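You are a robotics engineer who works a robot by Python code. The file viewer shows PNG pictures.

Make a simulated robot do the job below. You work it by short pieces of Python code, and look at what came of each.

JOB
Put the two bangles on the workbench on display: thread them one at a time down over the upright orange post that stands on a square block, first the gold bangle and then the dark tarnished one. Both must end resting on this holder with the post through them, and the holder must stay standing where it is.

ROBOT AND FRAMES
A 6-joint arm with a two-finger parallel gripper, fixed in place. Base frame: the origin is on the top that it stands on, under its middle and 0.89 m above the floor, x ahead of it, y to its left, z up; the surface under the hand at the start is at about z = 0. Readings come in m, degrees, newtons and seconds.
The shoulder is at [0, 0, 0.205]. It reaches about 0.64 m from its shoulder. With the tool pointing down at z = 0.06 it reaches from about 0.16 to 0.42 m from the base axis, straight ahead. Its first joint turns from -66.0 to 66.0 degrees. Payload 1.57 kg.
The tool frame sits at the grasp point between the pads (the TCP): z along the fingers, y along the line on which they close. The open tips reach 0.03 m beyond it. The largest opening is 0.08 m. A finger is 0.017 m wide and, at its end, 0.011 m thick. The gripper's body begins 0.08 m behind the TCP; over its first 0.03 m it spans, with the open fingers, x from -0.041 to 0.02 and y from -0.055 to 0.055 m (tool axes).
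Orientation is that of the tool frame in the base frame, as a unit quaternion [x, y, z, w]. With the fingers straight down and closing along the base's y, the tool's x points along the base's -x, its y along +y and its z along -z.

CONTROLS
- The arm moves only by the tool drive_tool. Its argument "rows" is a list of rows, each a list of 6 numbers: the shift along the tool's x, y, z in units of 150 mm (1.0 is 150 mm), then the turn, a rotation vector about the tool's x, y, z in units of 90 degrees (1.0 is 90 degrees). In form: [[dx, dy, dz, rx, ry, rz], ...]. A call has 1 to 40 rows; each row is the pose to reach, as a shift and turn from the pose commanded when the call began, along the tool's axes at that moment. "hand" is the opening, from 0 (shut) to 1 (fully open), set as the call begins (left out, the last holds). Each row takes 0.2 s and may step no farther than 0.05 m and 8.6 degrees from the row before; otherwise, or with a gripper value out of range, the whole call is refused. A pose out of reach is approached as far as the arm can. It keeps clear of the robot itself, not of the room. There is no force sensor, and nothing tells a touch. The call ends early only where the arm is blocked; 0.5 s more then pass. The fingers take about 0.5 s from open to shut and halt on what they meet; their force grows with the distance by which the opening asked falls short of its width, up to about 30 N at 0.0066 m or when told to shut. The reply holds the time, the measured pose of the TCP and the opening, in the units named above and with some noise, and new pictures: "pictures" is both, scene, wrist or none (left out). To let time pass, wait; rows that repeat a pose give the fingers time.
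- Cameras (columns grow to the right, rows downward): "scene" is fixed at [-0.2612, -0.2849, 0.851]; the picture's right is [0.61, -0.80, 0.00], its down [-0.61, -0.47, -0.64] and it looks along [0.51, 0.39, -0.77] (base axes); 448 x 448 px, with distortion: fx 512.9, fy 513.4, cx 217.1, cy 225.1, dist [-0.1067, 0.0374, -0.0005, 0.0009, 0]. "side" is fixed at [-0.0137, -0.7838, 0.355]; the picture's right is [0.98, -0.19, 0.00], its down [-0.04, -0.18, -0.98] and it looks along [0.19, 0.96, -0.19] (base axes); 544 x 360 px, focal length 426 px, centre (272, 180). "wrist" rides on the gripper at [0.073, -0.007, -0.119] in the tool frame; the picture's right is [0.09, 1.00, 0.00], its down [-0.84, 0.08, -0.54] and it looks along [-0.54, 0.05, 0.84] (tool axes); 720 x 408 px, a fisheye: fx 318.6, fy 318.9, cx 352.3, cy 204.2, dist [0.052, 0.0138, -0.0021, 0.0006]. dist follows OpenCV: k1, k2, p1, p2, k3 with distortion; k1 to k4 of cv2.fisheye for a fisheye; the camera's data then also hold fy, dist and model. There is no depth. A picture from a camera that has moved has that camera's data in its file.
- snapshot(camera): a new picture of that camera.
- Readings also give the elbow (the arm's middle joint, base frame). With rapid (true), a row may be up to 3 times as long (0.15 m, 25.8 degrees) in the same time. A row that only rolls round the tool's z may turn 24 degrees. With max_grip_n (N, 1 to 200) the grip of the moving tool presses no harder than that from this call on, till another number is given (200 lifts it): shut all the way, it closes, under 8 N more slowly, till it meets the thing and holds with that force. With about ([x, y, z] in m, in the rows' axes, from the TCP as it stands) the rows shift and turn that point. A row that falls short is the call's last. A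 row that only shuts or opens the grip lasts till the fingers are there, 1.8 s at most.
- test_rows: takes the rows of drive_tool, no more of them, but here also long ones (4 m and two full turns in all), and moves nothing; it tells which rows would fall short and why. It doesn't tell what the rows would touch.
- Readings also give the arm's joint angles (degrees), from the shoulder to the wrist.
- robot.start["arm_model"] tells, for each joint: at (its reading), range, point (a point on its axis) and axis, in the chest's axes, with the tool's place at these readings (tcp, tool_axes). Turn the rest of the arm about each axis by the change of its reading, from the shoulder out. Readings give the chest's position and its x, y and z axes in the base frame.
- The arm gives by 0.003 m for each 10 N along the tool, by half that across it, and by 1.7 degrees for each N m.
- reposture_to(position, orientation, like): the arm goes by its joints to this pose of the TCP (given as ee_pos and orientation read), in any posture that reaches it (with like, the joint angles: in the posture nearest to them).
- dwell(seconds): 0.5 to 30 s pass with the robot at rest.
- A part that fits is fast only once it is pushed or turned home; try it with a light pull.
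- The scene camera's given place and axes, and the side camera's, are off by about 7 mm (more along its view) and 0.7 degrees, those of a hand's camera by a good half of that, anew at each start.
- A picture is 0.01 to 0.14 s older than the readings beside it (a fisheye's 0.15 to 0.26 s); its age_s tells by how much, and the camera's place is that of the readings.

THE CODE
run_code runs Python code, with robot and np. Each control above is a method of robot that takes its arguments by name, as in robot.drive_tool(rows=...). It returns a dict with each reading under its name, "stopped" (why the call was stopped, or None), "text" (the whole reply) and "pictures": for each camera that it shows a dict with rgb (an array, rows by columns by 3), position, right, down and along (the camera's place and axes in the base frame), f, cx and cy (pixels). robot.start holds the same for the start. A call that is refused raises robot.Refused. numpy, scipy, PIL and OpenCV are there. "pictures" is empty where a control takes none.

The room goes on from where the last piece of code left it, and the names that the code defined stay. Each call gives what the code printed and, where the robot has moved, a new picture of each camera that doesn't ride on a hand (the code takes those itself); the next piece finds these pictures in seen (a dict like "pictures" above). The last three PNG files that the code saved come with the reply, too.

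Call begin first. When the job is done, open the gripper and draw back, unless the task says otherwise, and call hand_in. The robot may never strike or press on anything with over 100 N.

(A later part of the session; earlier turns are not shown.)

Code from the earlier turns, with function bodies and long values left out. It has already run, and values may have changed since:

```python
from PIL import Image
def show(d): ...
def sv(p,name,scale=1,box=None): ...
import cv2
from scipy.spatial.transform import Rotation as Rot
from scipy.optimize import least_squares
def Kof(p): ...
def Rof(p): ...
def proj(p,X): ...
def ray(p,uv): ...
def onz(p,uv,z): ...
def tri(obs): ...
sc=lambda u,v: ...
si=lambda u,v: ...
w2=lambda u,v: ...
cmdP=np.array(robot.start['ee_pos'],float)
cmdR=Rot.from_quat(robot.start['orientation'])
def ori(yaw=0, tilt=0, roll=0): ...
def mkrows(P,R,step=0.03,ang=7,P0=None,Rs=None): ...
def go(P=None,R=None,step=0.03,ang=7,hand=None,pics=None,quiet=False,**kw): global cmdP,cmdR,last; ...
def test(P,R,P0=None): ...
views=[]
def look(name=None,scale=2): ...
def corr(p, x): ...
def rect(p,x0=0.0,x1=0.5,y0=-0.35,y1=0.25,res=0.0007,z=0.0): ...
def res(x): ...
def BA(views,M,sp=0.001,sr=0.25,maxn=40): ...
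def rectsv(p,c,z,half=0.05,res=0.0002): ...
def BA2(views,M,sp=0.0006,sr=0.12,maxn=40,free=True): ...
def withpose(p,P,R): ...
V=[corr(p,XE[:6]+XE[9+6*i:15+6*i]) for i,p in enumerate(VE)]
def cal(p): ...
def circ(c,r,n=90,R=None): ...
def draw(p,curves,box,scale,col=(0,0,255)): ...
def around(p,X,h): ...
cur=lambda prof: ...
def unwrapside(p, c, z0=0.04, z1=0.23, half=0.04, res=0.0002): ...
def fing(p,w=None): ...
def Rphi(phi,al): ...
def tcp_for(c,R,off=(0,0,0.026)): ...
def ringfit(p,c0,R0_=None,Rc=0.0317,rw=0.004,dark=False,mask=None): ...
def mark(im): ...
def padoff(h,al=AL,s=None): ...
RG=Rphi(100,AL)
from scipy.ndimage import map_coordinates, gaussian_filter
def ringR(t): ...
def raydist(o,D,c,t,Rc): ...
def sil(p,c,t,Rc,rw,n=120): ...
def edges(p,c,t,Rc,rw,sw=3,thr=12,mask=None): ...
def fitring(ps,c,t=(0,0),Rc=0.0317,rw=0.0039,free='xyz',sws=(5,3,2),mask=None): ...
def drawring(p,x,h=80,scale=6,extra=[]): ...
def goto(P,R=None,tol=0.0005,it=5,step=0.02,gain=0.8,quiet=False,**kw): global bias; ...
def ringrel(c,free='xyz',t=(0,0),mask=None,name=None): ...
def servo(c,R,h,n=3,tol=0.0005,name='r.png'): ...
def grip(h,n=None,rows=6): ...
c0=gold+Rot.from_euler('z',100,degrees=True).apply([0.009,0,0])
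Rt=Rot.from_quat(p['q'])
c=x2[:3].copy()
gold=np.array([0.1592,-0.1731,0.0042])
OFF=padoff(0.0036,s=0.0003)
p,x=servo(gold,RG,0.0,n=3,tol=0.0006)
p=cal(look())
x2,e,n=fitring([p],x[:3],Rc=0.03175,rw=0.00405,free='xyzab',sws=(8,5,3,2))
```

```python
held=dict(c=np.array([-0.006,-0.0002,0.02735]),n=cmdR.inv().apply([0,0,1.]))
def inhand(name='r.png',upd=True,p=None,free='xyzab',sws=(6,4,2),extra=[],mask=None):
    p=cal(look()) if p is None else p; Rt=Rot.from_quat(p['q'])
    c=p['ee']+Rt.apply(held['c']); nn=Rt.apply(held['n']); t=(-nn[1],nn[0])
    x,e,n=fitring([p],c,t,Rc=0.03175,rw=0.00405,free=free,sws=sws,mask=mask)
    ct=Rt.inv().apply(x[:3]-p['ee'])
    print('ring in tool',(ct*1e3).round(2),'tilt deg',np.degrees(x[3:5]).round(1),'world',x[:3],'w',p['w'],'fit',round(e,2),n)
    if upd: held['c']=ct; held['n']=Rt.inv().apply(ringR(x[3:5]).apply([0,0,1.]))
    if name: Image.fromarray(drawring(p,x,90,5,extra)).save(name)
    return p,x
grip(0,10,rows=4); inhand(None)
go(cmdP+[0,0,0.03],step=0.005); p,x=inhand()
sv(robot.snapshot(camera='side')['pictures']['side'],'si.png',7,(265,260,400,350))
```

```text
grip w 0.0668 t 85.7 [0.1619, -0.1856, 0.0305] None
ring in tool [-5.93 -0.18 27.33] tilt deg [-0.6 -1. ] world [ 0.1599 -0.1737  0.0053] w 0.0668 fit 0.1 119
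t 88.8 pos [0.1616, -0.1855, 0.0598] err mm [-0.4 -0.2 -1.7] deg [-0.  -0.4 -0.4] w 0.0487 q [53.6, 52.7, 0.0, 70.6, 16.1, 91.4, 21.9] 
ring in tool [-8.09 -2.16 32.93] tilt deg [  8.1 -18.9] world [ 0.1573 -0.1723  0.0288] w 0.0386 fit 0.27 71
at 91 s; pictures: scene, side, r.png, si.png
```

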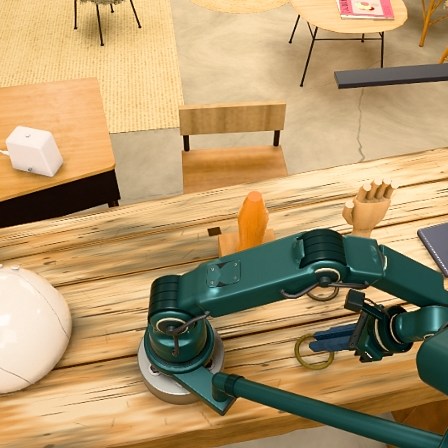

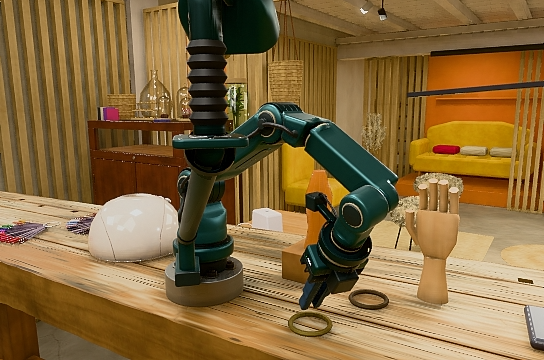

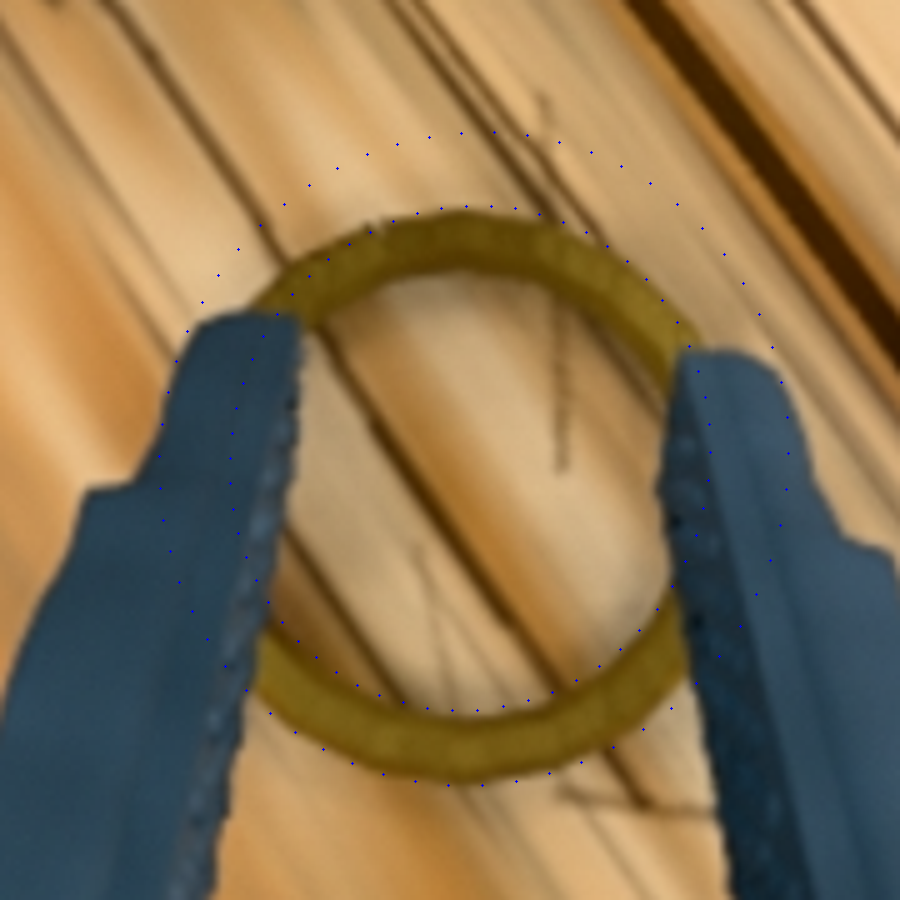

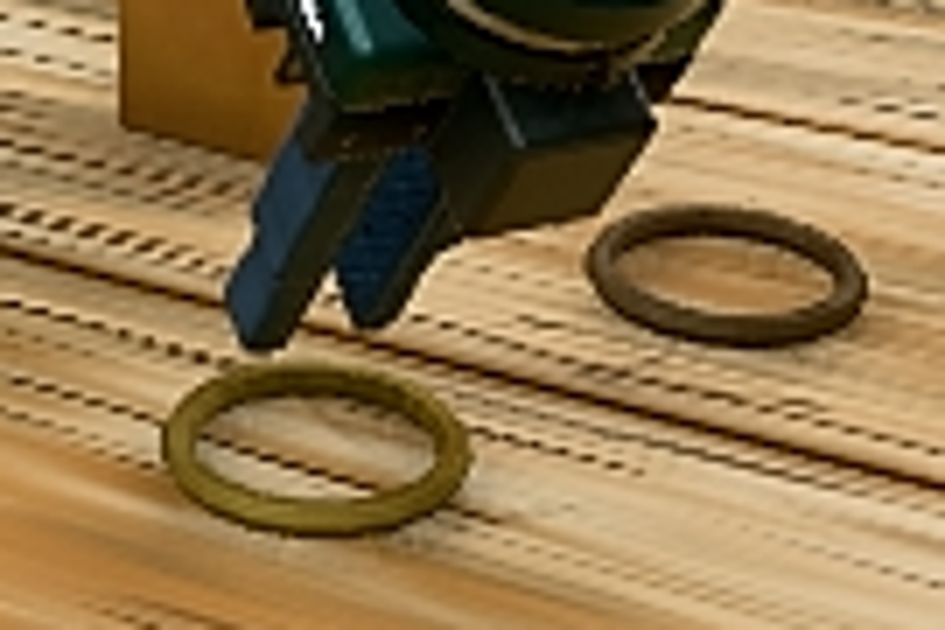

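```python
grip(1,rows=4)
p,x,rel=ringrel(gold); print(x[:3]); 
OFF=np.array([0,0,0.0264]); RV=Rphi(100,0)
P=tcp_for(gold+[0,0,0.03],RV,OFF); print(test(P,RV))
go(P,RV,ang=6)
servo(gold,RV,0.012,n=3)
p,x=servo(gold,RV,0.003,n=3)
```

```text
grip w 0.0797 t 92.9 [0.1616, -0.1855, 0.0598] None
[ 0.1593 -0.1726  0.0054]
every row is in reach
t 95.4 pos [0.1594, -0.1744, 0.0578] err mm [ 0.2 -1.3 -2.8] deg [-0.  -0.4 -0.3] w 0.0797 q [37.7, 18.9, 0.0, 123.7, 0.5, 37.2, 42.2] 
h 0.012 need mm [  0.38   1.22 -15.88] ee [ 0.1594 -0.1743  0.0577] tip z by ee 27.7
h 0.012 need mm [ 0.55 -0.22  0.66] ee [ 0.1597 -0.1724  0.0425] tip z by ee 12.5
h 0.012 need mm [ 0.51 -0.18 -0.46] ee [ 0.1593 -0.1719  0.0423] tip z by ee 12.3
h 0.003 need mm [ 0.53 -0.17 -9.44] ee [ 0.1593 -0.1719  0.0423] tip z by ee 12.3
h 0.003 need mm [-0.1   0.78  0.22] ee [ 0.1592 -0.1732  0.0335] tip z by ee 3.5
h 0.003 need mm [-0.39 -0.76 -1.06] ee [ 0.1594 -0.1707  0.0354] tip z by ee 5.4
at 101 s; pictures: scene, side, r.png
```

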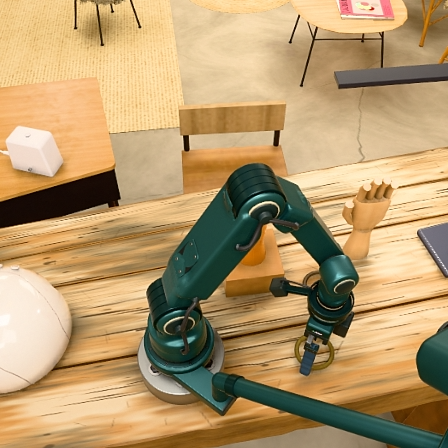

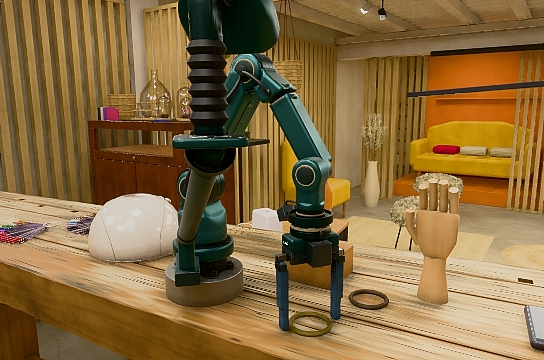

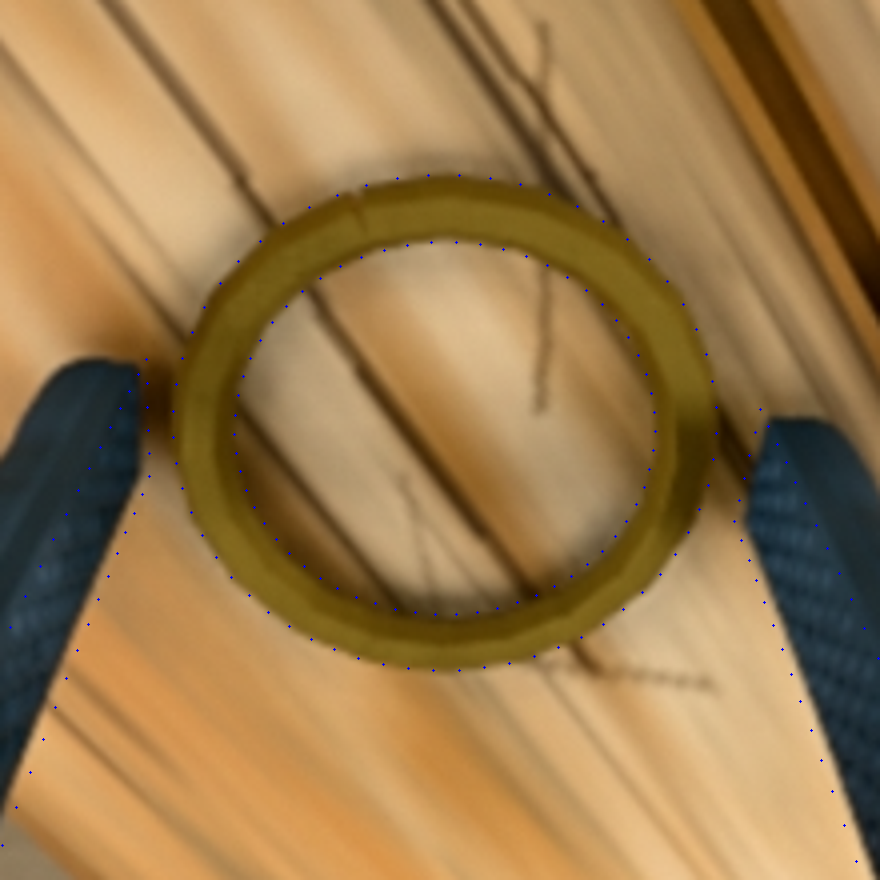

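```python
go(cmdP+[-0.0002,-0.0003,-0.003],quiet=True)
for i in range(4):
    p,x,rel=ringrel(gold); print('cmd z',round(cmdP[2]*1e3,2),'cam z',round((0.0042-rel[2])*1e3,2),'ee z',round(p['ee'][2]*1e3,1),'xy',(rel[:2]*1e3).round(1),p['q'])
    if i<3: go(cmdP+[0,0,-0.0008],quiet=True)
held=dict(c=Rot.from_quat(p['q']).inv().apply(rel),n=cmdR.inv().apply([0,0,1.])); print(held)
grip(0,5,rows=9); p,x=inhand()
```

```text
cmd z 33.15 cam z 30.91 ee z 30.8 xy [-0.4 -0.7] [0.645 0.764 0.003 0.001]
cmd z 32.35 cam z 30.03 ee z 30.0 xy [-0.4 -0.8] [0.645 0.764 0.001 0.002]
cmd z 31.55 cam z 29.97 ee z 29.8 xy [-0.4 -0.7] [0.645 0.764 0.001 0.001]
cmd z 30.75 cam z 29.9 ee z 29.8 xy [-0.4 -0.7] [0.645 0.764 0.001 0.001]
{'c': array([-0.0006, -0.0006,  0.0257]), 'n': array([ 0.,  0., -1.])}
grip w 0.0667 t 108.3 [0.1616, -0.1722, 0.0297] None
ring in tool [-0.8  -0.07 26.14] tilt deg [-0.6 -0.4] world [ 0.1617 -0.173   0.0036] w 0.0667 fit 0.13 124
at 109 s; pictures: scene, side, r.png
```

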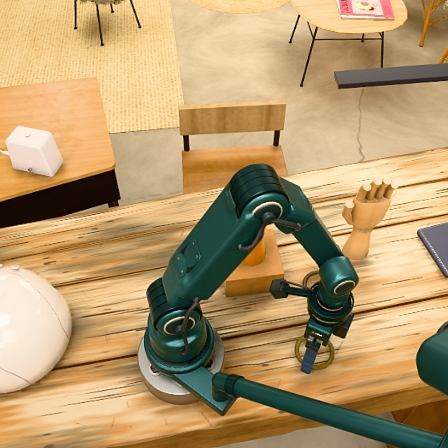

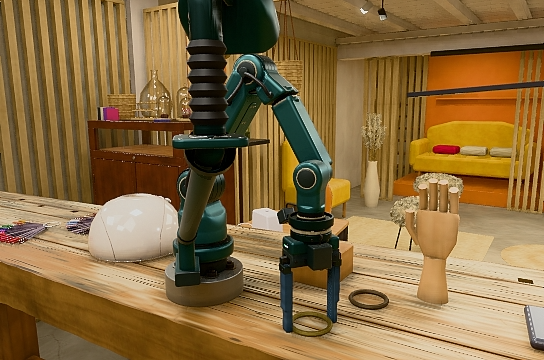

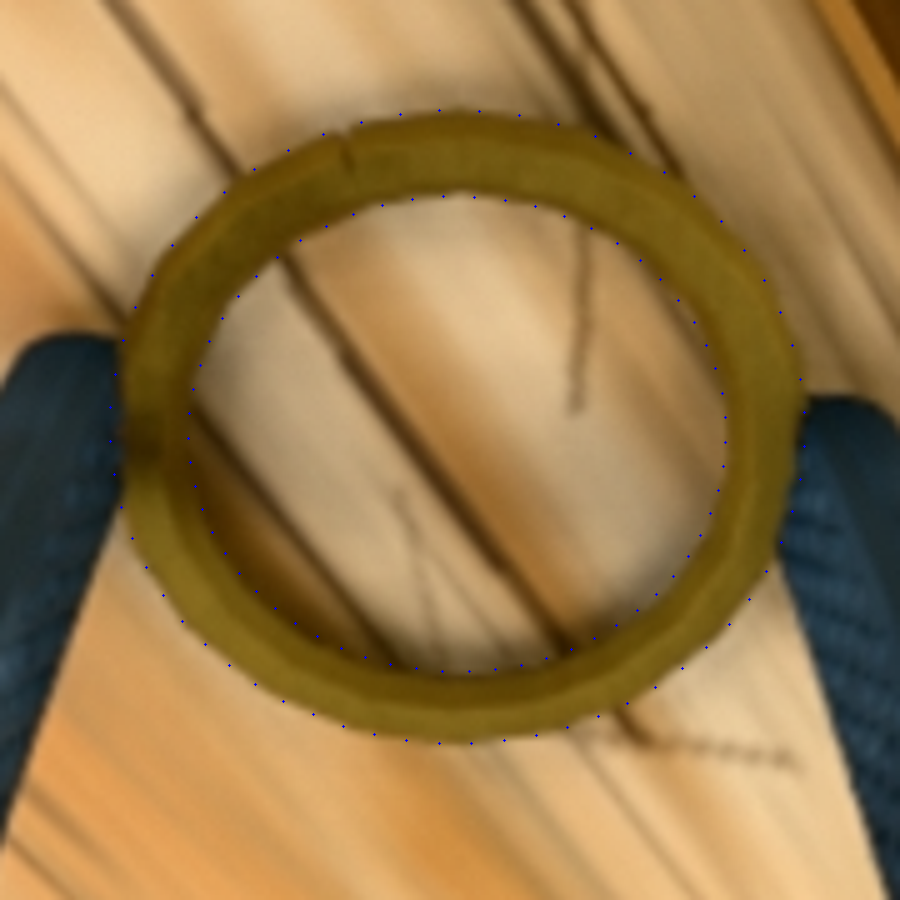

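```python
go(cmdP+[0,0,0.001],quiet=True)
grip(0,15,rows=5); p,x=inhand(None)
for i in range(5):
    go(cmdP+[0,0,0.0015],quiet=True); p,x=inhand()
    if p['w']<0.064: break
```

```text
grip w 0.0666 t 110.4 [0.1616, -0.1721, 0.0297] None
ring in tool [-0.77 -0.06 26.1 ] tilt deg [-0.6 -0.3] world [ 0.1617 -0.173   0.0036] w 0.0666 fit 0.12 126
ring in tool [-0.8  -0.11 26.15] tilt deg [-0.6 -0.3] world [ 0.1608 -0.1727  0.0046] w 0.0666 fit 0.11 114
ring in tool [-0.85 -0.1  26.28] tilt deg [-0.7 -0.4] world [ 0.1614 -0.1734  0.0065] w 0.0666 fit 0.11 104
ring in tool [-0.88 -0.13 26.38] tilt deg [-0.7 -0.5] world [ 0.16   -0.1724  0.0077] w 0.0666 fit 0.11 104
ring in tool [-0.84 -0.12 26.27] tilt deg [-0.6 -0.3] world [ 0.1611 -0.1716  0.0087] w 0.0666 fit 0.13 104
ring in tool [-0.47 -0.03 25.31] tilt deg [-0.2  0.3] world [ 0.162  -0.1715  0.0119] w 0.0666 fit 0.17 141
at 116 s; pictures: scene, side, r.png
```

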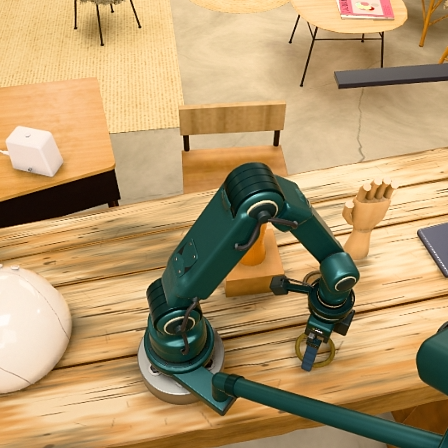

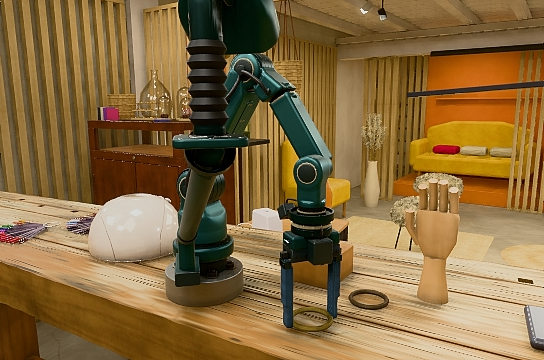

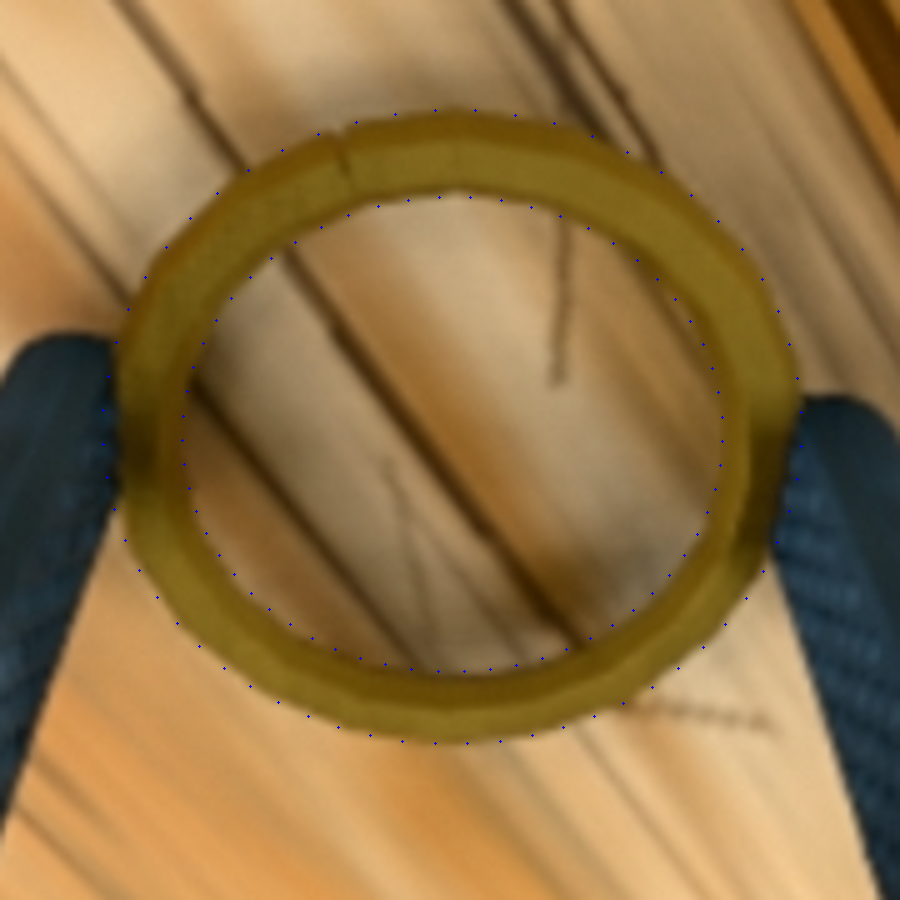

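```python
vp=np.array([(178,340),(270,205),(420,120),(585,147),(703,243),(775,385),(350,695),(225,610)])/8+[300,0]-0.5
Q=onz(V[2],vp,0.167)[:,:2]
s=least_squares(lambda y:np.linalg.norm(Q-y[:2],axis=1)-y[2],[0.232,0.022,0.027]); print(s.x,s.fun*1e3)
an=np.degrees(np.arctan2(*(Q-s.x[:2]).T[::-1])); print(an,an%30)
robot.dwell(seconds=5); p,x=inhand(None,upd=False)
go(cmdP+[0,0,0.03],step=0.005); p,x=inhand()
robot.dwell(seconds=3); p,x=inhand()
```

```text
[0.2323 0.0219 0.0283] [-0.0811 -0.5187  0.7363 -0.0251 -0.632   0.4189 -0.3461  0.4477]
[-102.6419 -133.8197 -165.56    164.0559  135.3556  104.8971  -18.5857
  -48.242 ] [17.3581 16.1803 14.44   14.0559 15.3556 14.8971 11.4143 11.758 ]
ring in tool [-0.58 -0.09 25.61] tilt deg [-0.5  0.2] world [ 0.1619 -0.1715  0.0116] w 0.0666 fit 0.16 146
t 123.6 pos [0.1598, -0.1723, 0.0683] err mm [-0.6 -0.5 -1. ] deg [0.  0.  0.2] w 0.0666 q [37.2, 17.2, 0.0, 123.1, 0.0, 39.7, 42.8] 
ring in tool [-0.41 -0.01 24.98] tilt deg [-0.4 -0. ] world [ 0.1599 -0.1727  0.0434] w 0.0666 fit 0.2 214
ring in tool [-0.4  -0.02 25.  ] tilt deg [-0.3  0.1] world [ 0.1599 -0.1727  0.0433] w 0.0666 fit 0.21 213
at 128 s; pictures: scene, side, r.png
```

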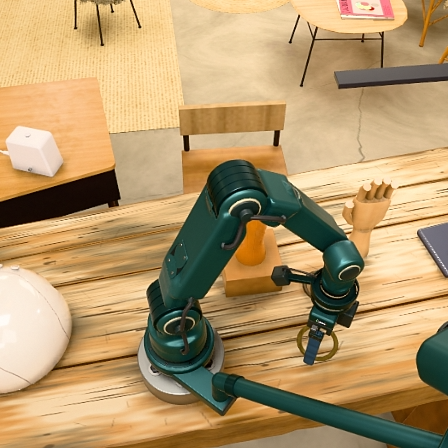

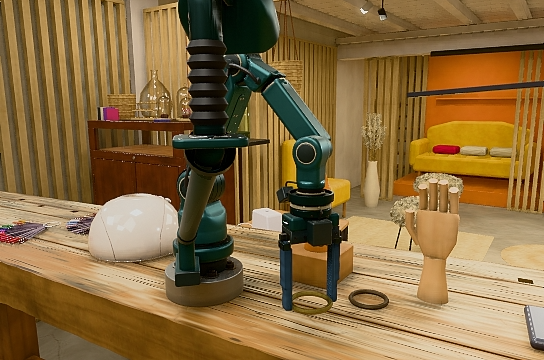

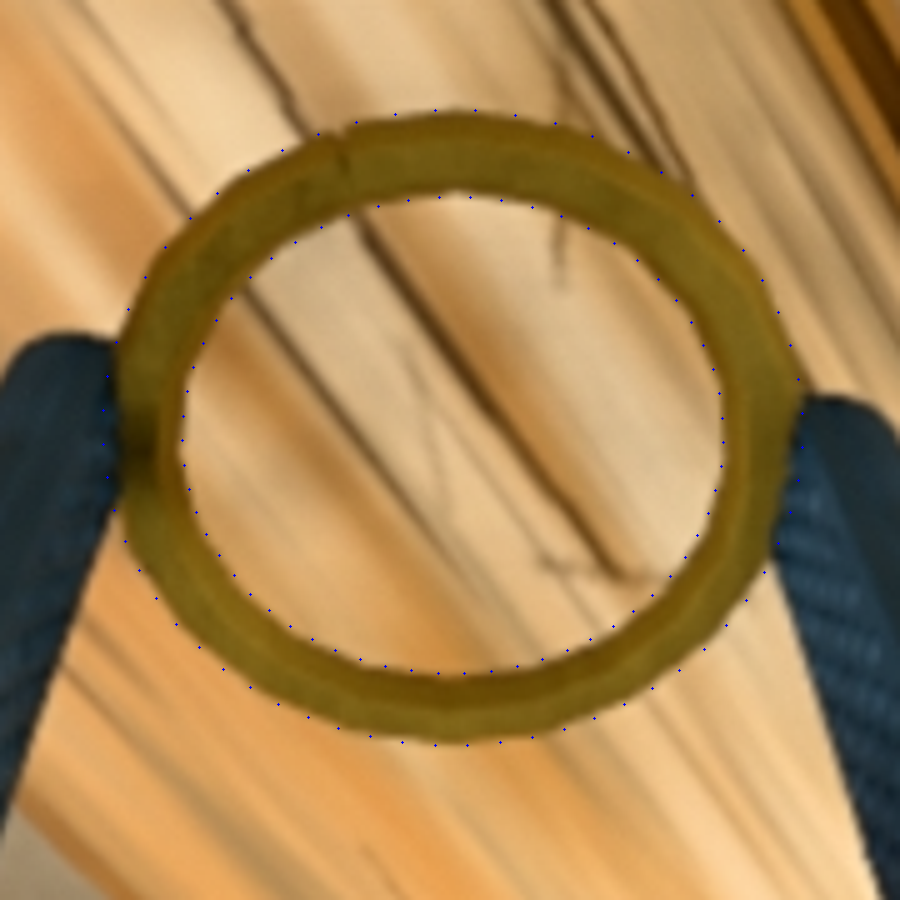

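```python
def fmask(p):
    I=np.asarray(p['rgb']).astype(int); b=(I[...,2]>I[...,0]+5).astype(np.uint8); b=cv2.dilate(b,np.ones((9,9),np.uint8))
    return lambda uv: b[np.clip(uv[:,1].round().astype(int),0,407),np.clip(uv[:,0].round().astype(int),0,719)]==0
_inhand=inhand
def inhand(name='r.png',upd=True,extra=[],**k):
    p=cal(look()); return _inhand(name,upd,p=p,mask=fmask(p),extra=extra,**k)
p,x=inhand(None)
AX=np.array([0.2323,0.0219]); TOPZ=0.2202
RP=Rphi(90,0)
go([0.165,-0.165,0.15],step=0.012); p,x=inhand(None)
go([0.175,-0.13,0.275],step=0.012); p,x=inhand(None)
P=np.r_[AX,0.275]; print(test(P,RP))
go(P,RP,step=0.012); p,x=inhand(extra=[circ(np.r_[AX,TOPZ],0.012,24),circ(np.r_[AX,0.167],0.0275,36)])
sv(views[-1],'w.png',2)
```

```text
ring in tool [-0.39 -0.01 24.96] tilt deg [-0.3 -0. ] world [ 0.1599 -0.1727  0.0433] w 0.0666 fit 0.21 211
t 130.0 pos [0.1649, -0.1653, 0.1477] err mm [-0.1 -0.3 -2.3] deg [0.  0.  0.2] w 0.0666 q [35.1, 6.2, 0.0, 110.8, 0.0, 63.0, 44.8] 
ring in tool [-0.44  0.   24.92] tilt deg [-0.5 -0.4] world [ 0.1648 -0.1659  0.123 ] w 0.0666 fit 0.17 213
t 133.2 pos [0.1734, -0.1306, 0.2728] err mm [-1.6 -0.6 -2.2] deg [0.  0.  0.2] w 0.0666 q [26.2, 1.0, 0.0, 79.5, 0.0, 99.6, 53.7] 
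ring in tool [-0.42  0.03 24.94] tilt deg [-0.5 -0.7] world [ 0.1736 -0.1311  0.2479] w 0.0666 fit 0.19 212
every row is in reach
t 137.0 pos [0.231, 0.0219, 0.2741] err mm [-1.3  0.  -0.9] deg [-0.2 -0.2  0.1] w 0.0666 q [-15.6, 4.6, 0.0, 74.7, -0.3, 100.4, 105.5] 
ring in tool [-0.56 -0.03 25.57] tilt deg [-0.4 -0.5] world [0.2312 0.0214 0.2484] w 0.0666 fit 0.17 199
at 137 s; pictures: scene, side, r.png, w.png
```

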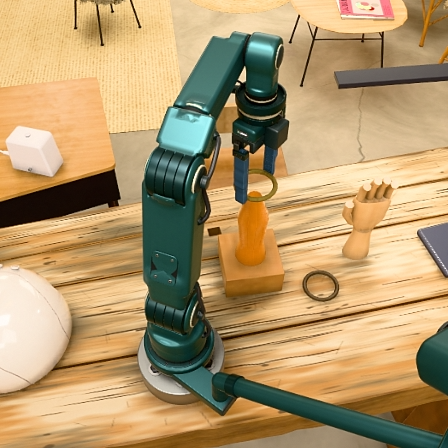

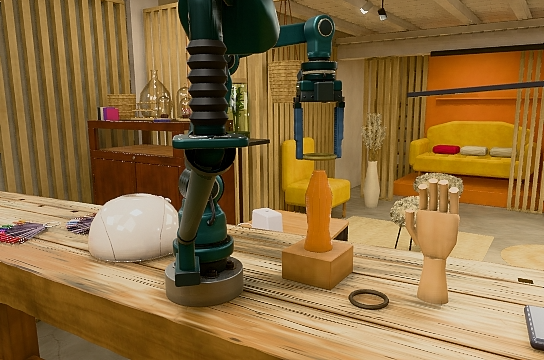

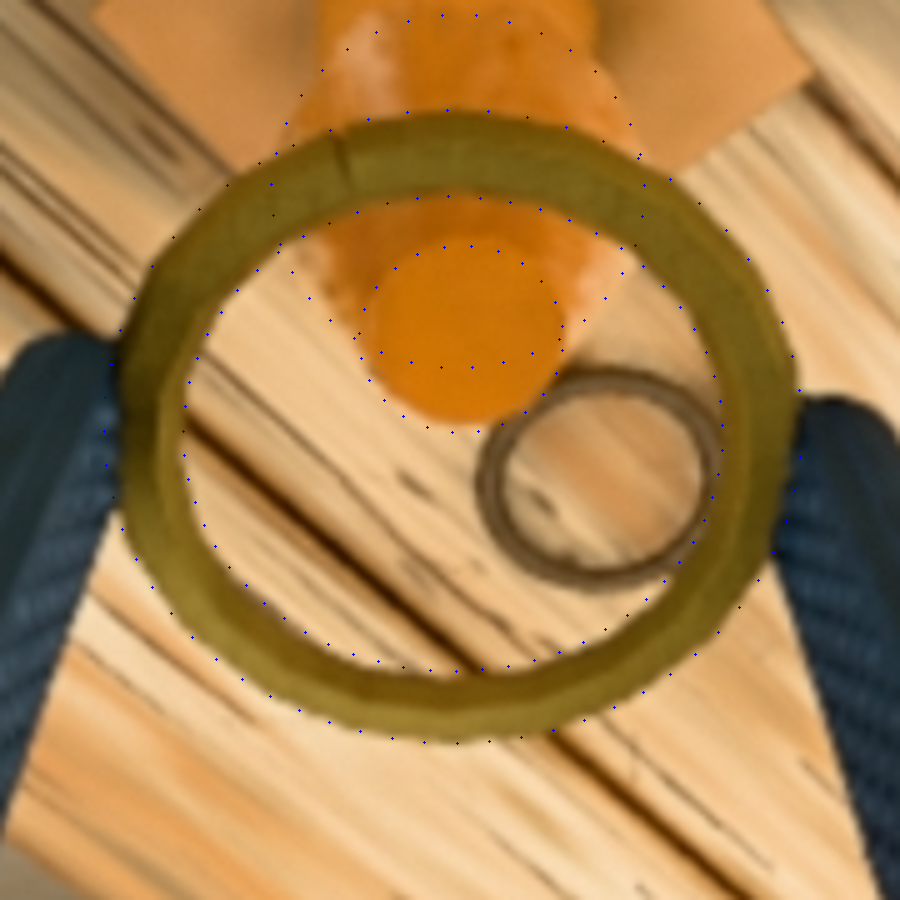

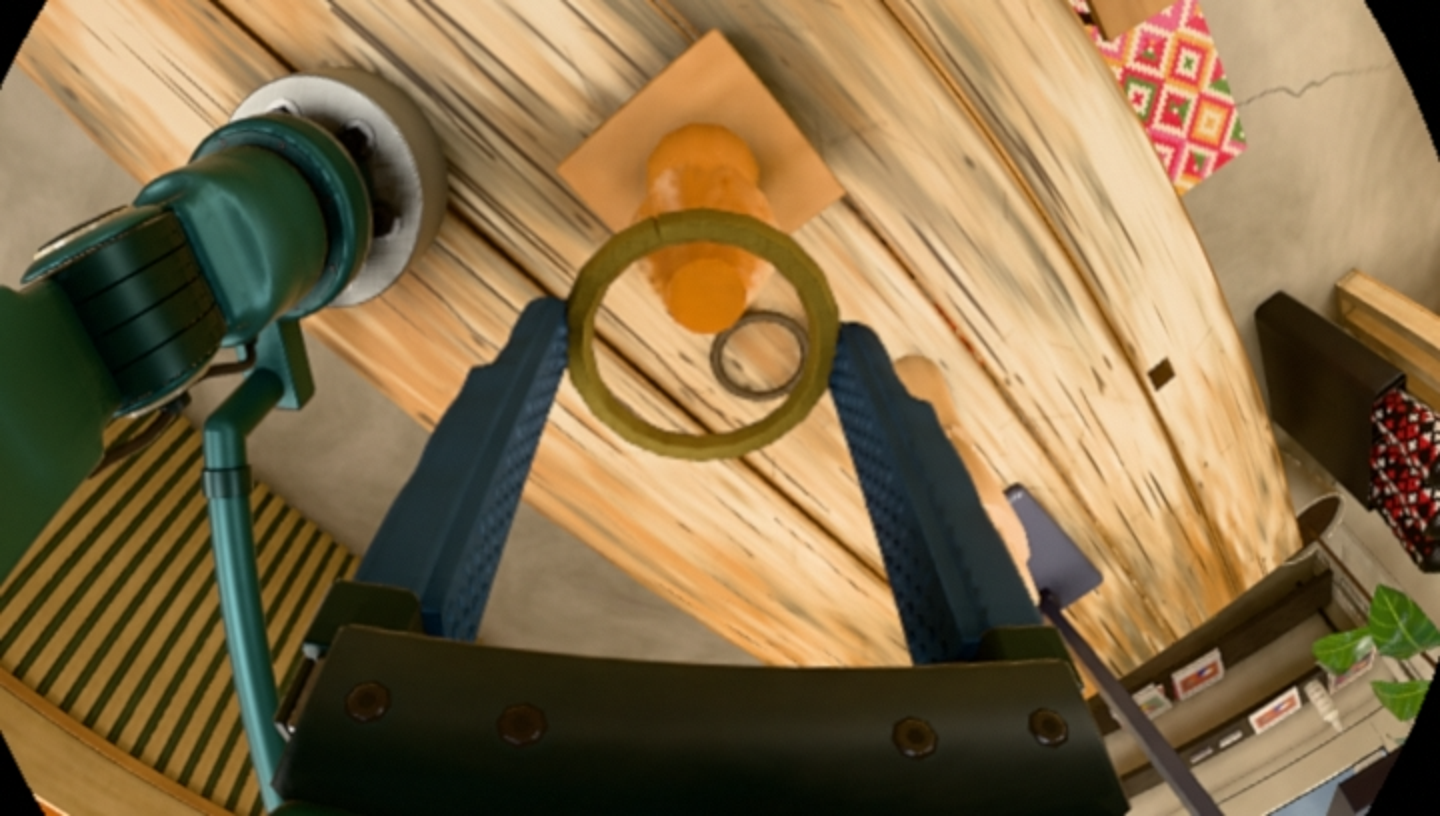

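```python
def topfit(p,c,r=0.012,free='xy',ring=None,sws=(4,2.5,1.5)):
    I=np.asarray(p['rgb']).astype(float); x=np.r_[c,r]; idx=[dict(x=0,y=1,z=2,r=3)[k] for k in free]
    for sw in sws:
        C=circ(x[:3],x[3],72); us=proj(p,C); uc=proj(p,x[:3]); n=us-uc; n/=np.linalg.norm(n,axis=1)[:,None]
        ss=np.arange(-sw-0.5,sw+0.51,0.1); X=us[:,None,:]+ss[None,:,None]*n[:,None,:]
        v=np.stack([map_coordinates(I[...,k],[X[...,1],X[...,0]],order=3,mode='nearest') for k in range(3)],-1)
        g=np.linalg.norm(v[:,10:]-v[:,:-10],axis=-1); sg=ss[5:-5]; k=g.argmax(1); ok=(g.max(1)>6)&(k>0)&(k<len(sg)-1)
        uv=(us+sg[k][:,None]*n)[ok]
        def f(y):
            z=x.copy(); z[idx]=y; return (np.linalg.norm(onz(p,uv,z[2])[:,:2]-z[:2],axis=1)-z[3])*1e3
        s=least_squares(f,x[idx],loss='cauchy',f_scale=0.25,x_scale=0.001); x[idx]=s.x
    return x,np.median(np.abs(s.fun)),ok.sum()
def state(name='r.png',upd=True):
    p,x=inhand(None,upd=upd)
    t,e,n=topfit(p,np.r_[AX,TOPZ],free='xyr')
    print('   top',(t*1e3).round(2),round(e,2),n,' top-ring xy mm',((t[:2]-x[:2])*1e3).round(2),'ee',p['ee'],'ee-cmd',((p['ee']-cmdP)*1e3).round(1))
    if name: Image.fromarray(drawring(p,x,100,5,[circ(t[:3],t[3],24),circ(np.r_[t[:2],0.167],0.0275,36)])).save(name)
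    return p,x,t
p,x,t=state(None)
go(cmdP+[0.001,0,-0.028],step=0.007); p,x,t=state()
```

```text
ring in tool [-0.58 -0.02 25.71] tilt deg [-0.5 -0.3] world [0.2311 0.0213 0.2483] w 0.0666 fit 0.18 198
   top [232.58  22.8  220.2   11.92] 0.15 70  top-ring xy mm [1.49 1.49] ee [0.231 0.022 0.274] ee-cmd [-1.3  0.1 -1. ]
t 139.4 pos [0.2312, 0.0215, 0.2438] err mm [-2.1 -0.4 -3.2] deg [-0.2 -0.2  0.1] w 0.0666 q [-15.7, 2.9, 0.0, 85.7, -0.3, 91.1, 105.6] 
ring in tool [-0.49 -0.06 25.12] tilt deg [-0.9  0.7] world [0.2312 0.021  0.2186] w 0.0666 fit 0.15 202
   top [232.31  21.93 220.2   11.79] 0.12 72  top-ring xy mm [1.06 0.92] ee [0.2312 0.0216 0.2437] ee-cmd [-2.1 -0.3 -3.3]
at 140 s; pictures: scene, side, r.png
```

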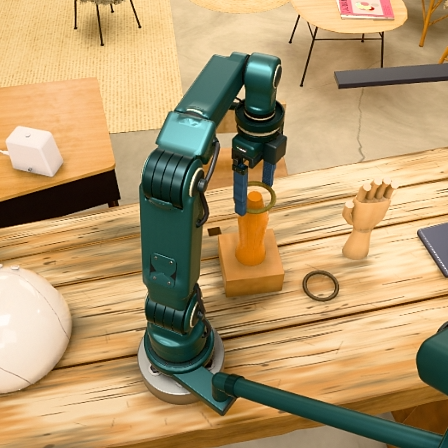

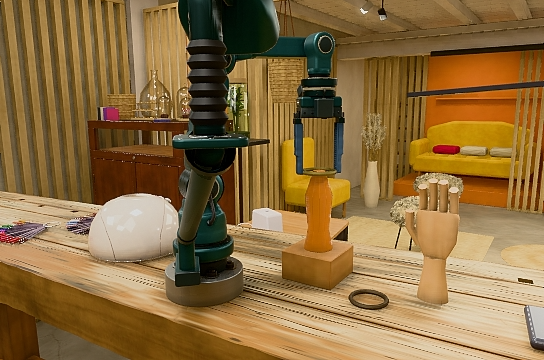

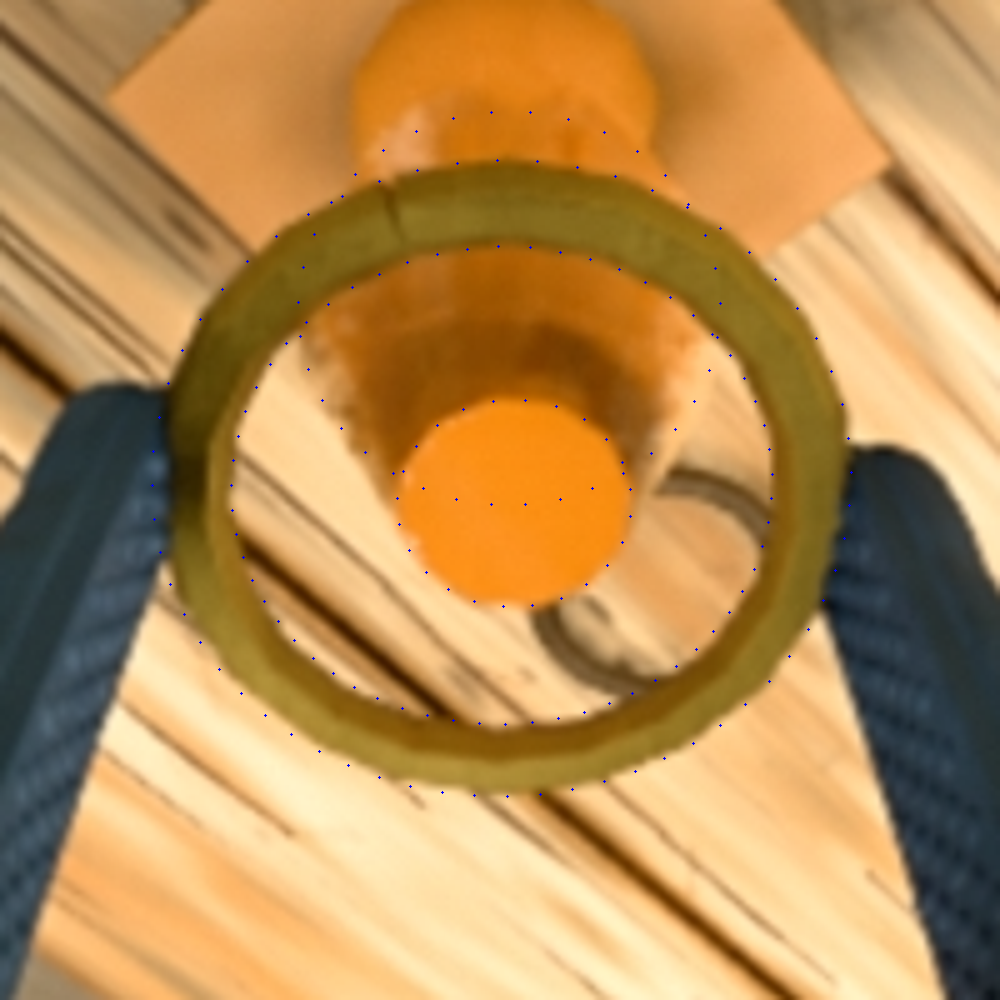

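```python
go(cmdP+[0.0011,0.001,-0.018],step=0.005); p,x,t=state(None)
d=t[:2]-x[:2]
go(cmdP+[d[0],d[1],-0.012],step=0.004); p,x,t=state()
sv(robot.snapshot(camera='side')['pictures']['side'],'si.png',6,(270,120,370,300))
```

```text
t 141.1 pos [0.2334, 0.0236, 0.2262] err mm [-1.   0.7 -2.8] deg [-0.2 -0.2  0.1] w 0.0666 q [-16.0, 2.8, 0.0, 91.1, -0.3, 85.8, 106.0] 
ring in tool [-0.4   0.02 24.99] tilt deg [-0.3 -1.2] world [0.2338 0.0229 0.2008] w 0.0666 fit 0.17 206
   top [233.14  21.51 220.2   12.35] 0.3 60  top-ring xy mm [-0.68 -1.38] ee [0.2337 0.0234 0.2258] ee-cmd [-0.7  0.5 -3.2]
t 142.8 pos [0.2332, 0.022, 0.2162] err mm [-0.5  0.5 -0.8] deg [-0.2 -0.2  0.1] w 0.0666 q [-15.6, 2.7, 0.0, 94.4, -0.3, 82.6, 105.6] 
ring in tool [-0.35 -0.03 24.69] tilt deg [-0.4 -0.6] world [0.2332 0.0214 0.1914] w 0.0666 fit 0.18 167
   top [233.51  21.85 220.2   11.95] 0.14 70  top-ring xy mm [0.33 0.41] ee [0.2331 0.0219 0.2161] ee-cmd [-0.6  0.4 -0.9]
at 143 s; pictures: scene, side, r.png, si.png
```

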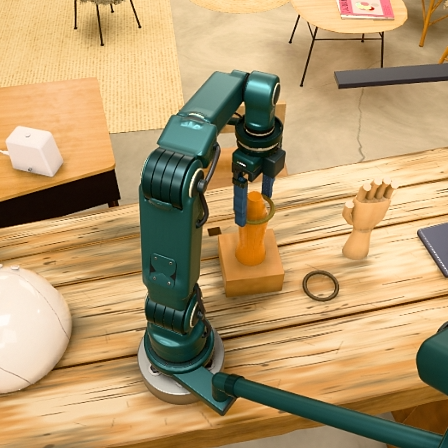

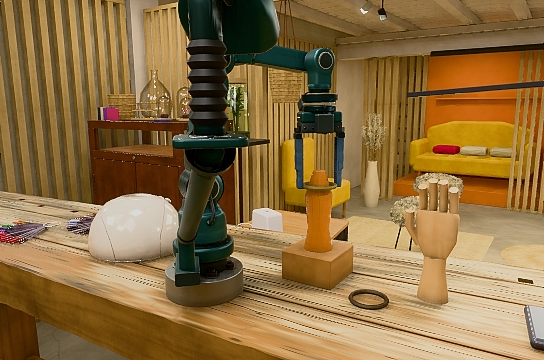

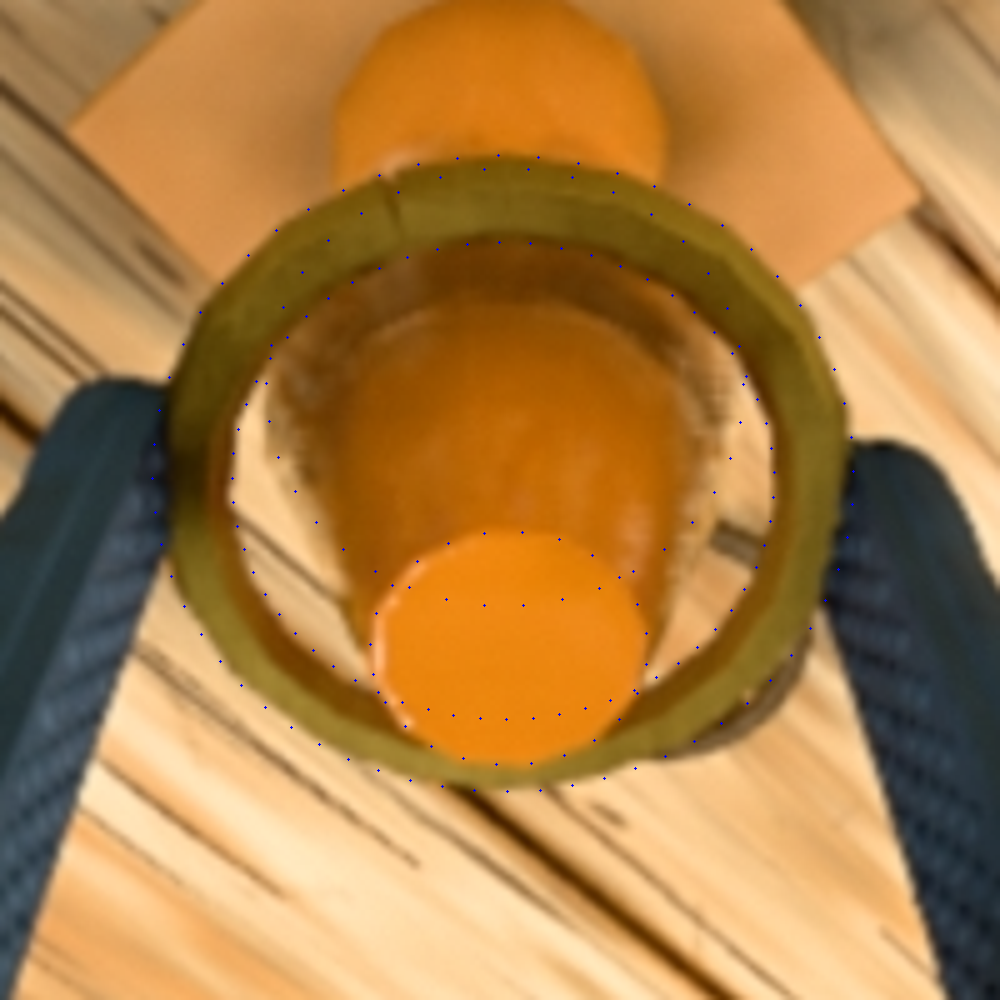

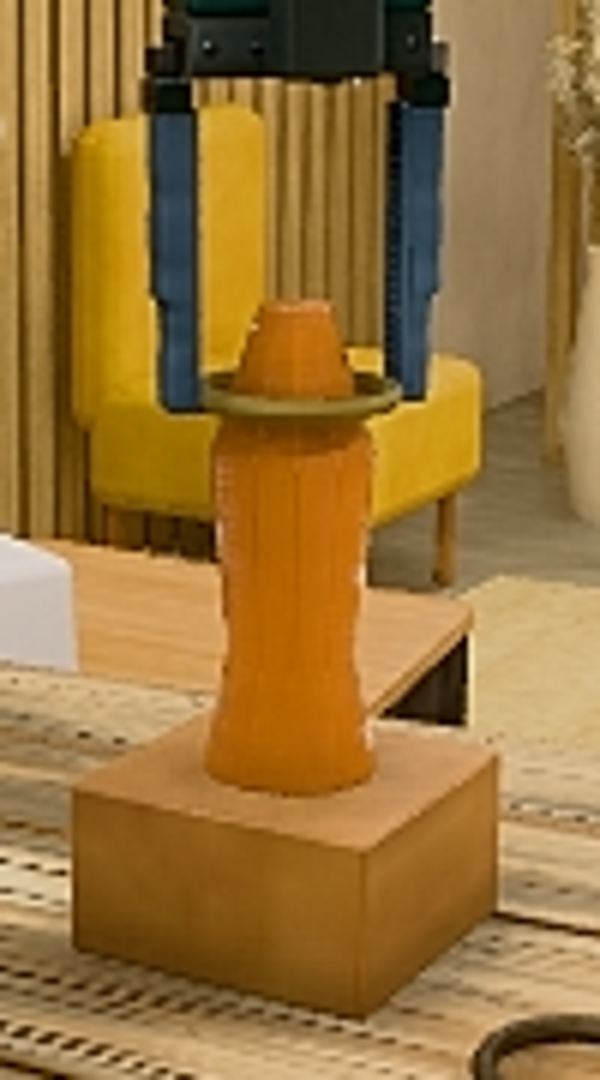

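```python
grip(0,8,rows=3)
ref=dict(held)
def px(p):
    # rows of the near side's outer and inner edge in the middle columns
    I=np.asarray(p['rgb']).astype(float); s=(I[90:135,348:358,0]-I[90:135,348:358,1]).mean(1); g=np.diff(s)
    return 90.5+g.argmin(),90.5+g.argmax()
ims=[]
go(cmdP+[0.0003,0.0004,-0.006],step=0.003,quiet=True)
for i in range(5):
    p,x,t=state(None,upd=False); print('   px',px(p)); ims.append(drawring(p,x,90,3))
    if abs(Rot.from_quat(p['q']).inv().apply(x[:3]-p['ee'])[2]-ref['c'][2])>0.002 or i==4: break
    go(cmdP+[0,0,-0.003],step=0.0015,quiet=True)
while len(ims)<6: ims.append(ims[0]*0)
Image.fromarray(np.vstack([np.hstack(ims[:3]),np.hstack(ims[3:])])).save('r.png')
sv(robot.snapshot(camera='side')['pictures']['side'],'si.png',6,(270,120,370,300))
```

```text
grip w 0.0671 t 144.0 [0.2331, 0.0219, 0.216] None
ring in tool [-0.35 -0.03 24.58] tilt deg [-0.4 -0.7] world [0.2334 0.0201 0.1853] w 0.0671 fit 0.16 137
   top [233.36  21.3  220.2   12.01] 0.16 64  top-ring xy mm [-0.02  1.15] ee [0.2333 0.0206 0.2099] ee-cmd [-0.7 -1.3 -1.1]
   px (np.float64(103.5), np.float64(128.5))
ring in tool [-0.42 -0.03 24.56] tilt deg [-1.2 -0.1] world [0.2329 0.0219 0.1826] w 0.0671 fit 0.13 129
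   top [232.5   22.06 220.2   12.08] 0.19 62  top-ring xy mm [-0.4   0.12] ee [0.2329 0.0224 0.2072] ee-cmd [-1.1  0.5 -0.8]
   px (np.float64(103.5), np.float64(128.5))
ring in tool [-0.21 -0.06 24.64] tilt deg [0.8 0.8] world [0.2324 0.0229 0.1791] w 0.0671 fit 0.13 123
   top [232.8   22.65 220.2   11.85] 0.13 66  top-ring xy mm [ 0.42 -0.21] ee [0.2324 0.0231 0.2037] ee-cmd [-1.6  1.2 -1.3]
   px (np.float64(103.5), np.float64(128.5))
ring in tool [-0.28 -0.08 24.64] tilt deg [0.8 0.4] world [0.2325 0.0203 0.1783] w 0.0671 fit 0.15 121
   top [232.98  20.3  220.2   11.87] 0.17 62  top-ring xy mm [ 0.5  -0.02] ee [0.2325 0.0206 0.2029] ee-cmd [-1.5 -1.3  0.9]
   px (np.float64(103.5), np.float64(128.5))
ring in tool [ 0.29 -0.05 22.57] tilt deg [1.5 0.4] world [0.232  0.0226 0.1787] w 0.0668 fit 0.13 119
   top [232.45  22.21 220.2   11.92] 0.14 59  top-ring xy mm [ 0.44 -0.42] ee [0.232  0.0224 0.2013] ee-cmd [-2.   0.5  2.3]
   px (np.float64(104.5), np.float64(128.5))
at 152 s; pictures: scene, side, r.png, si.png
```

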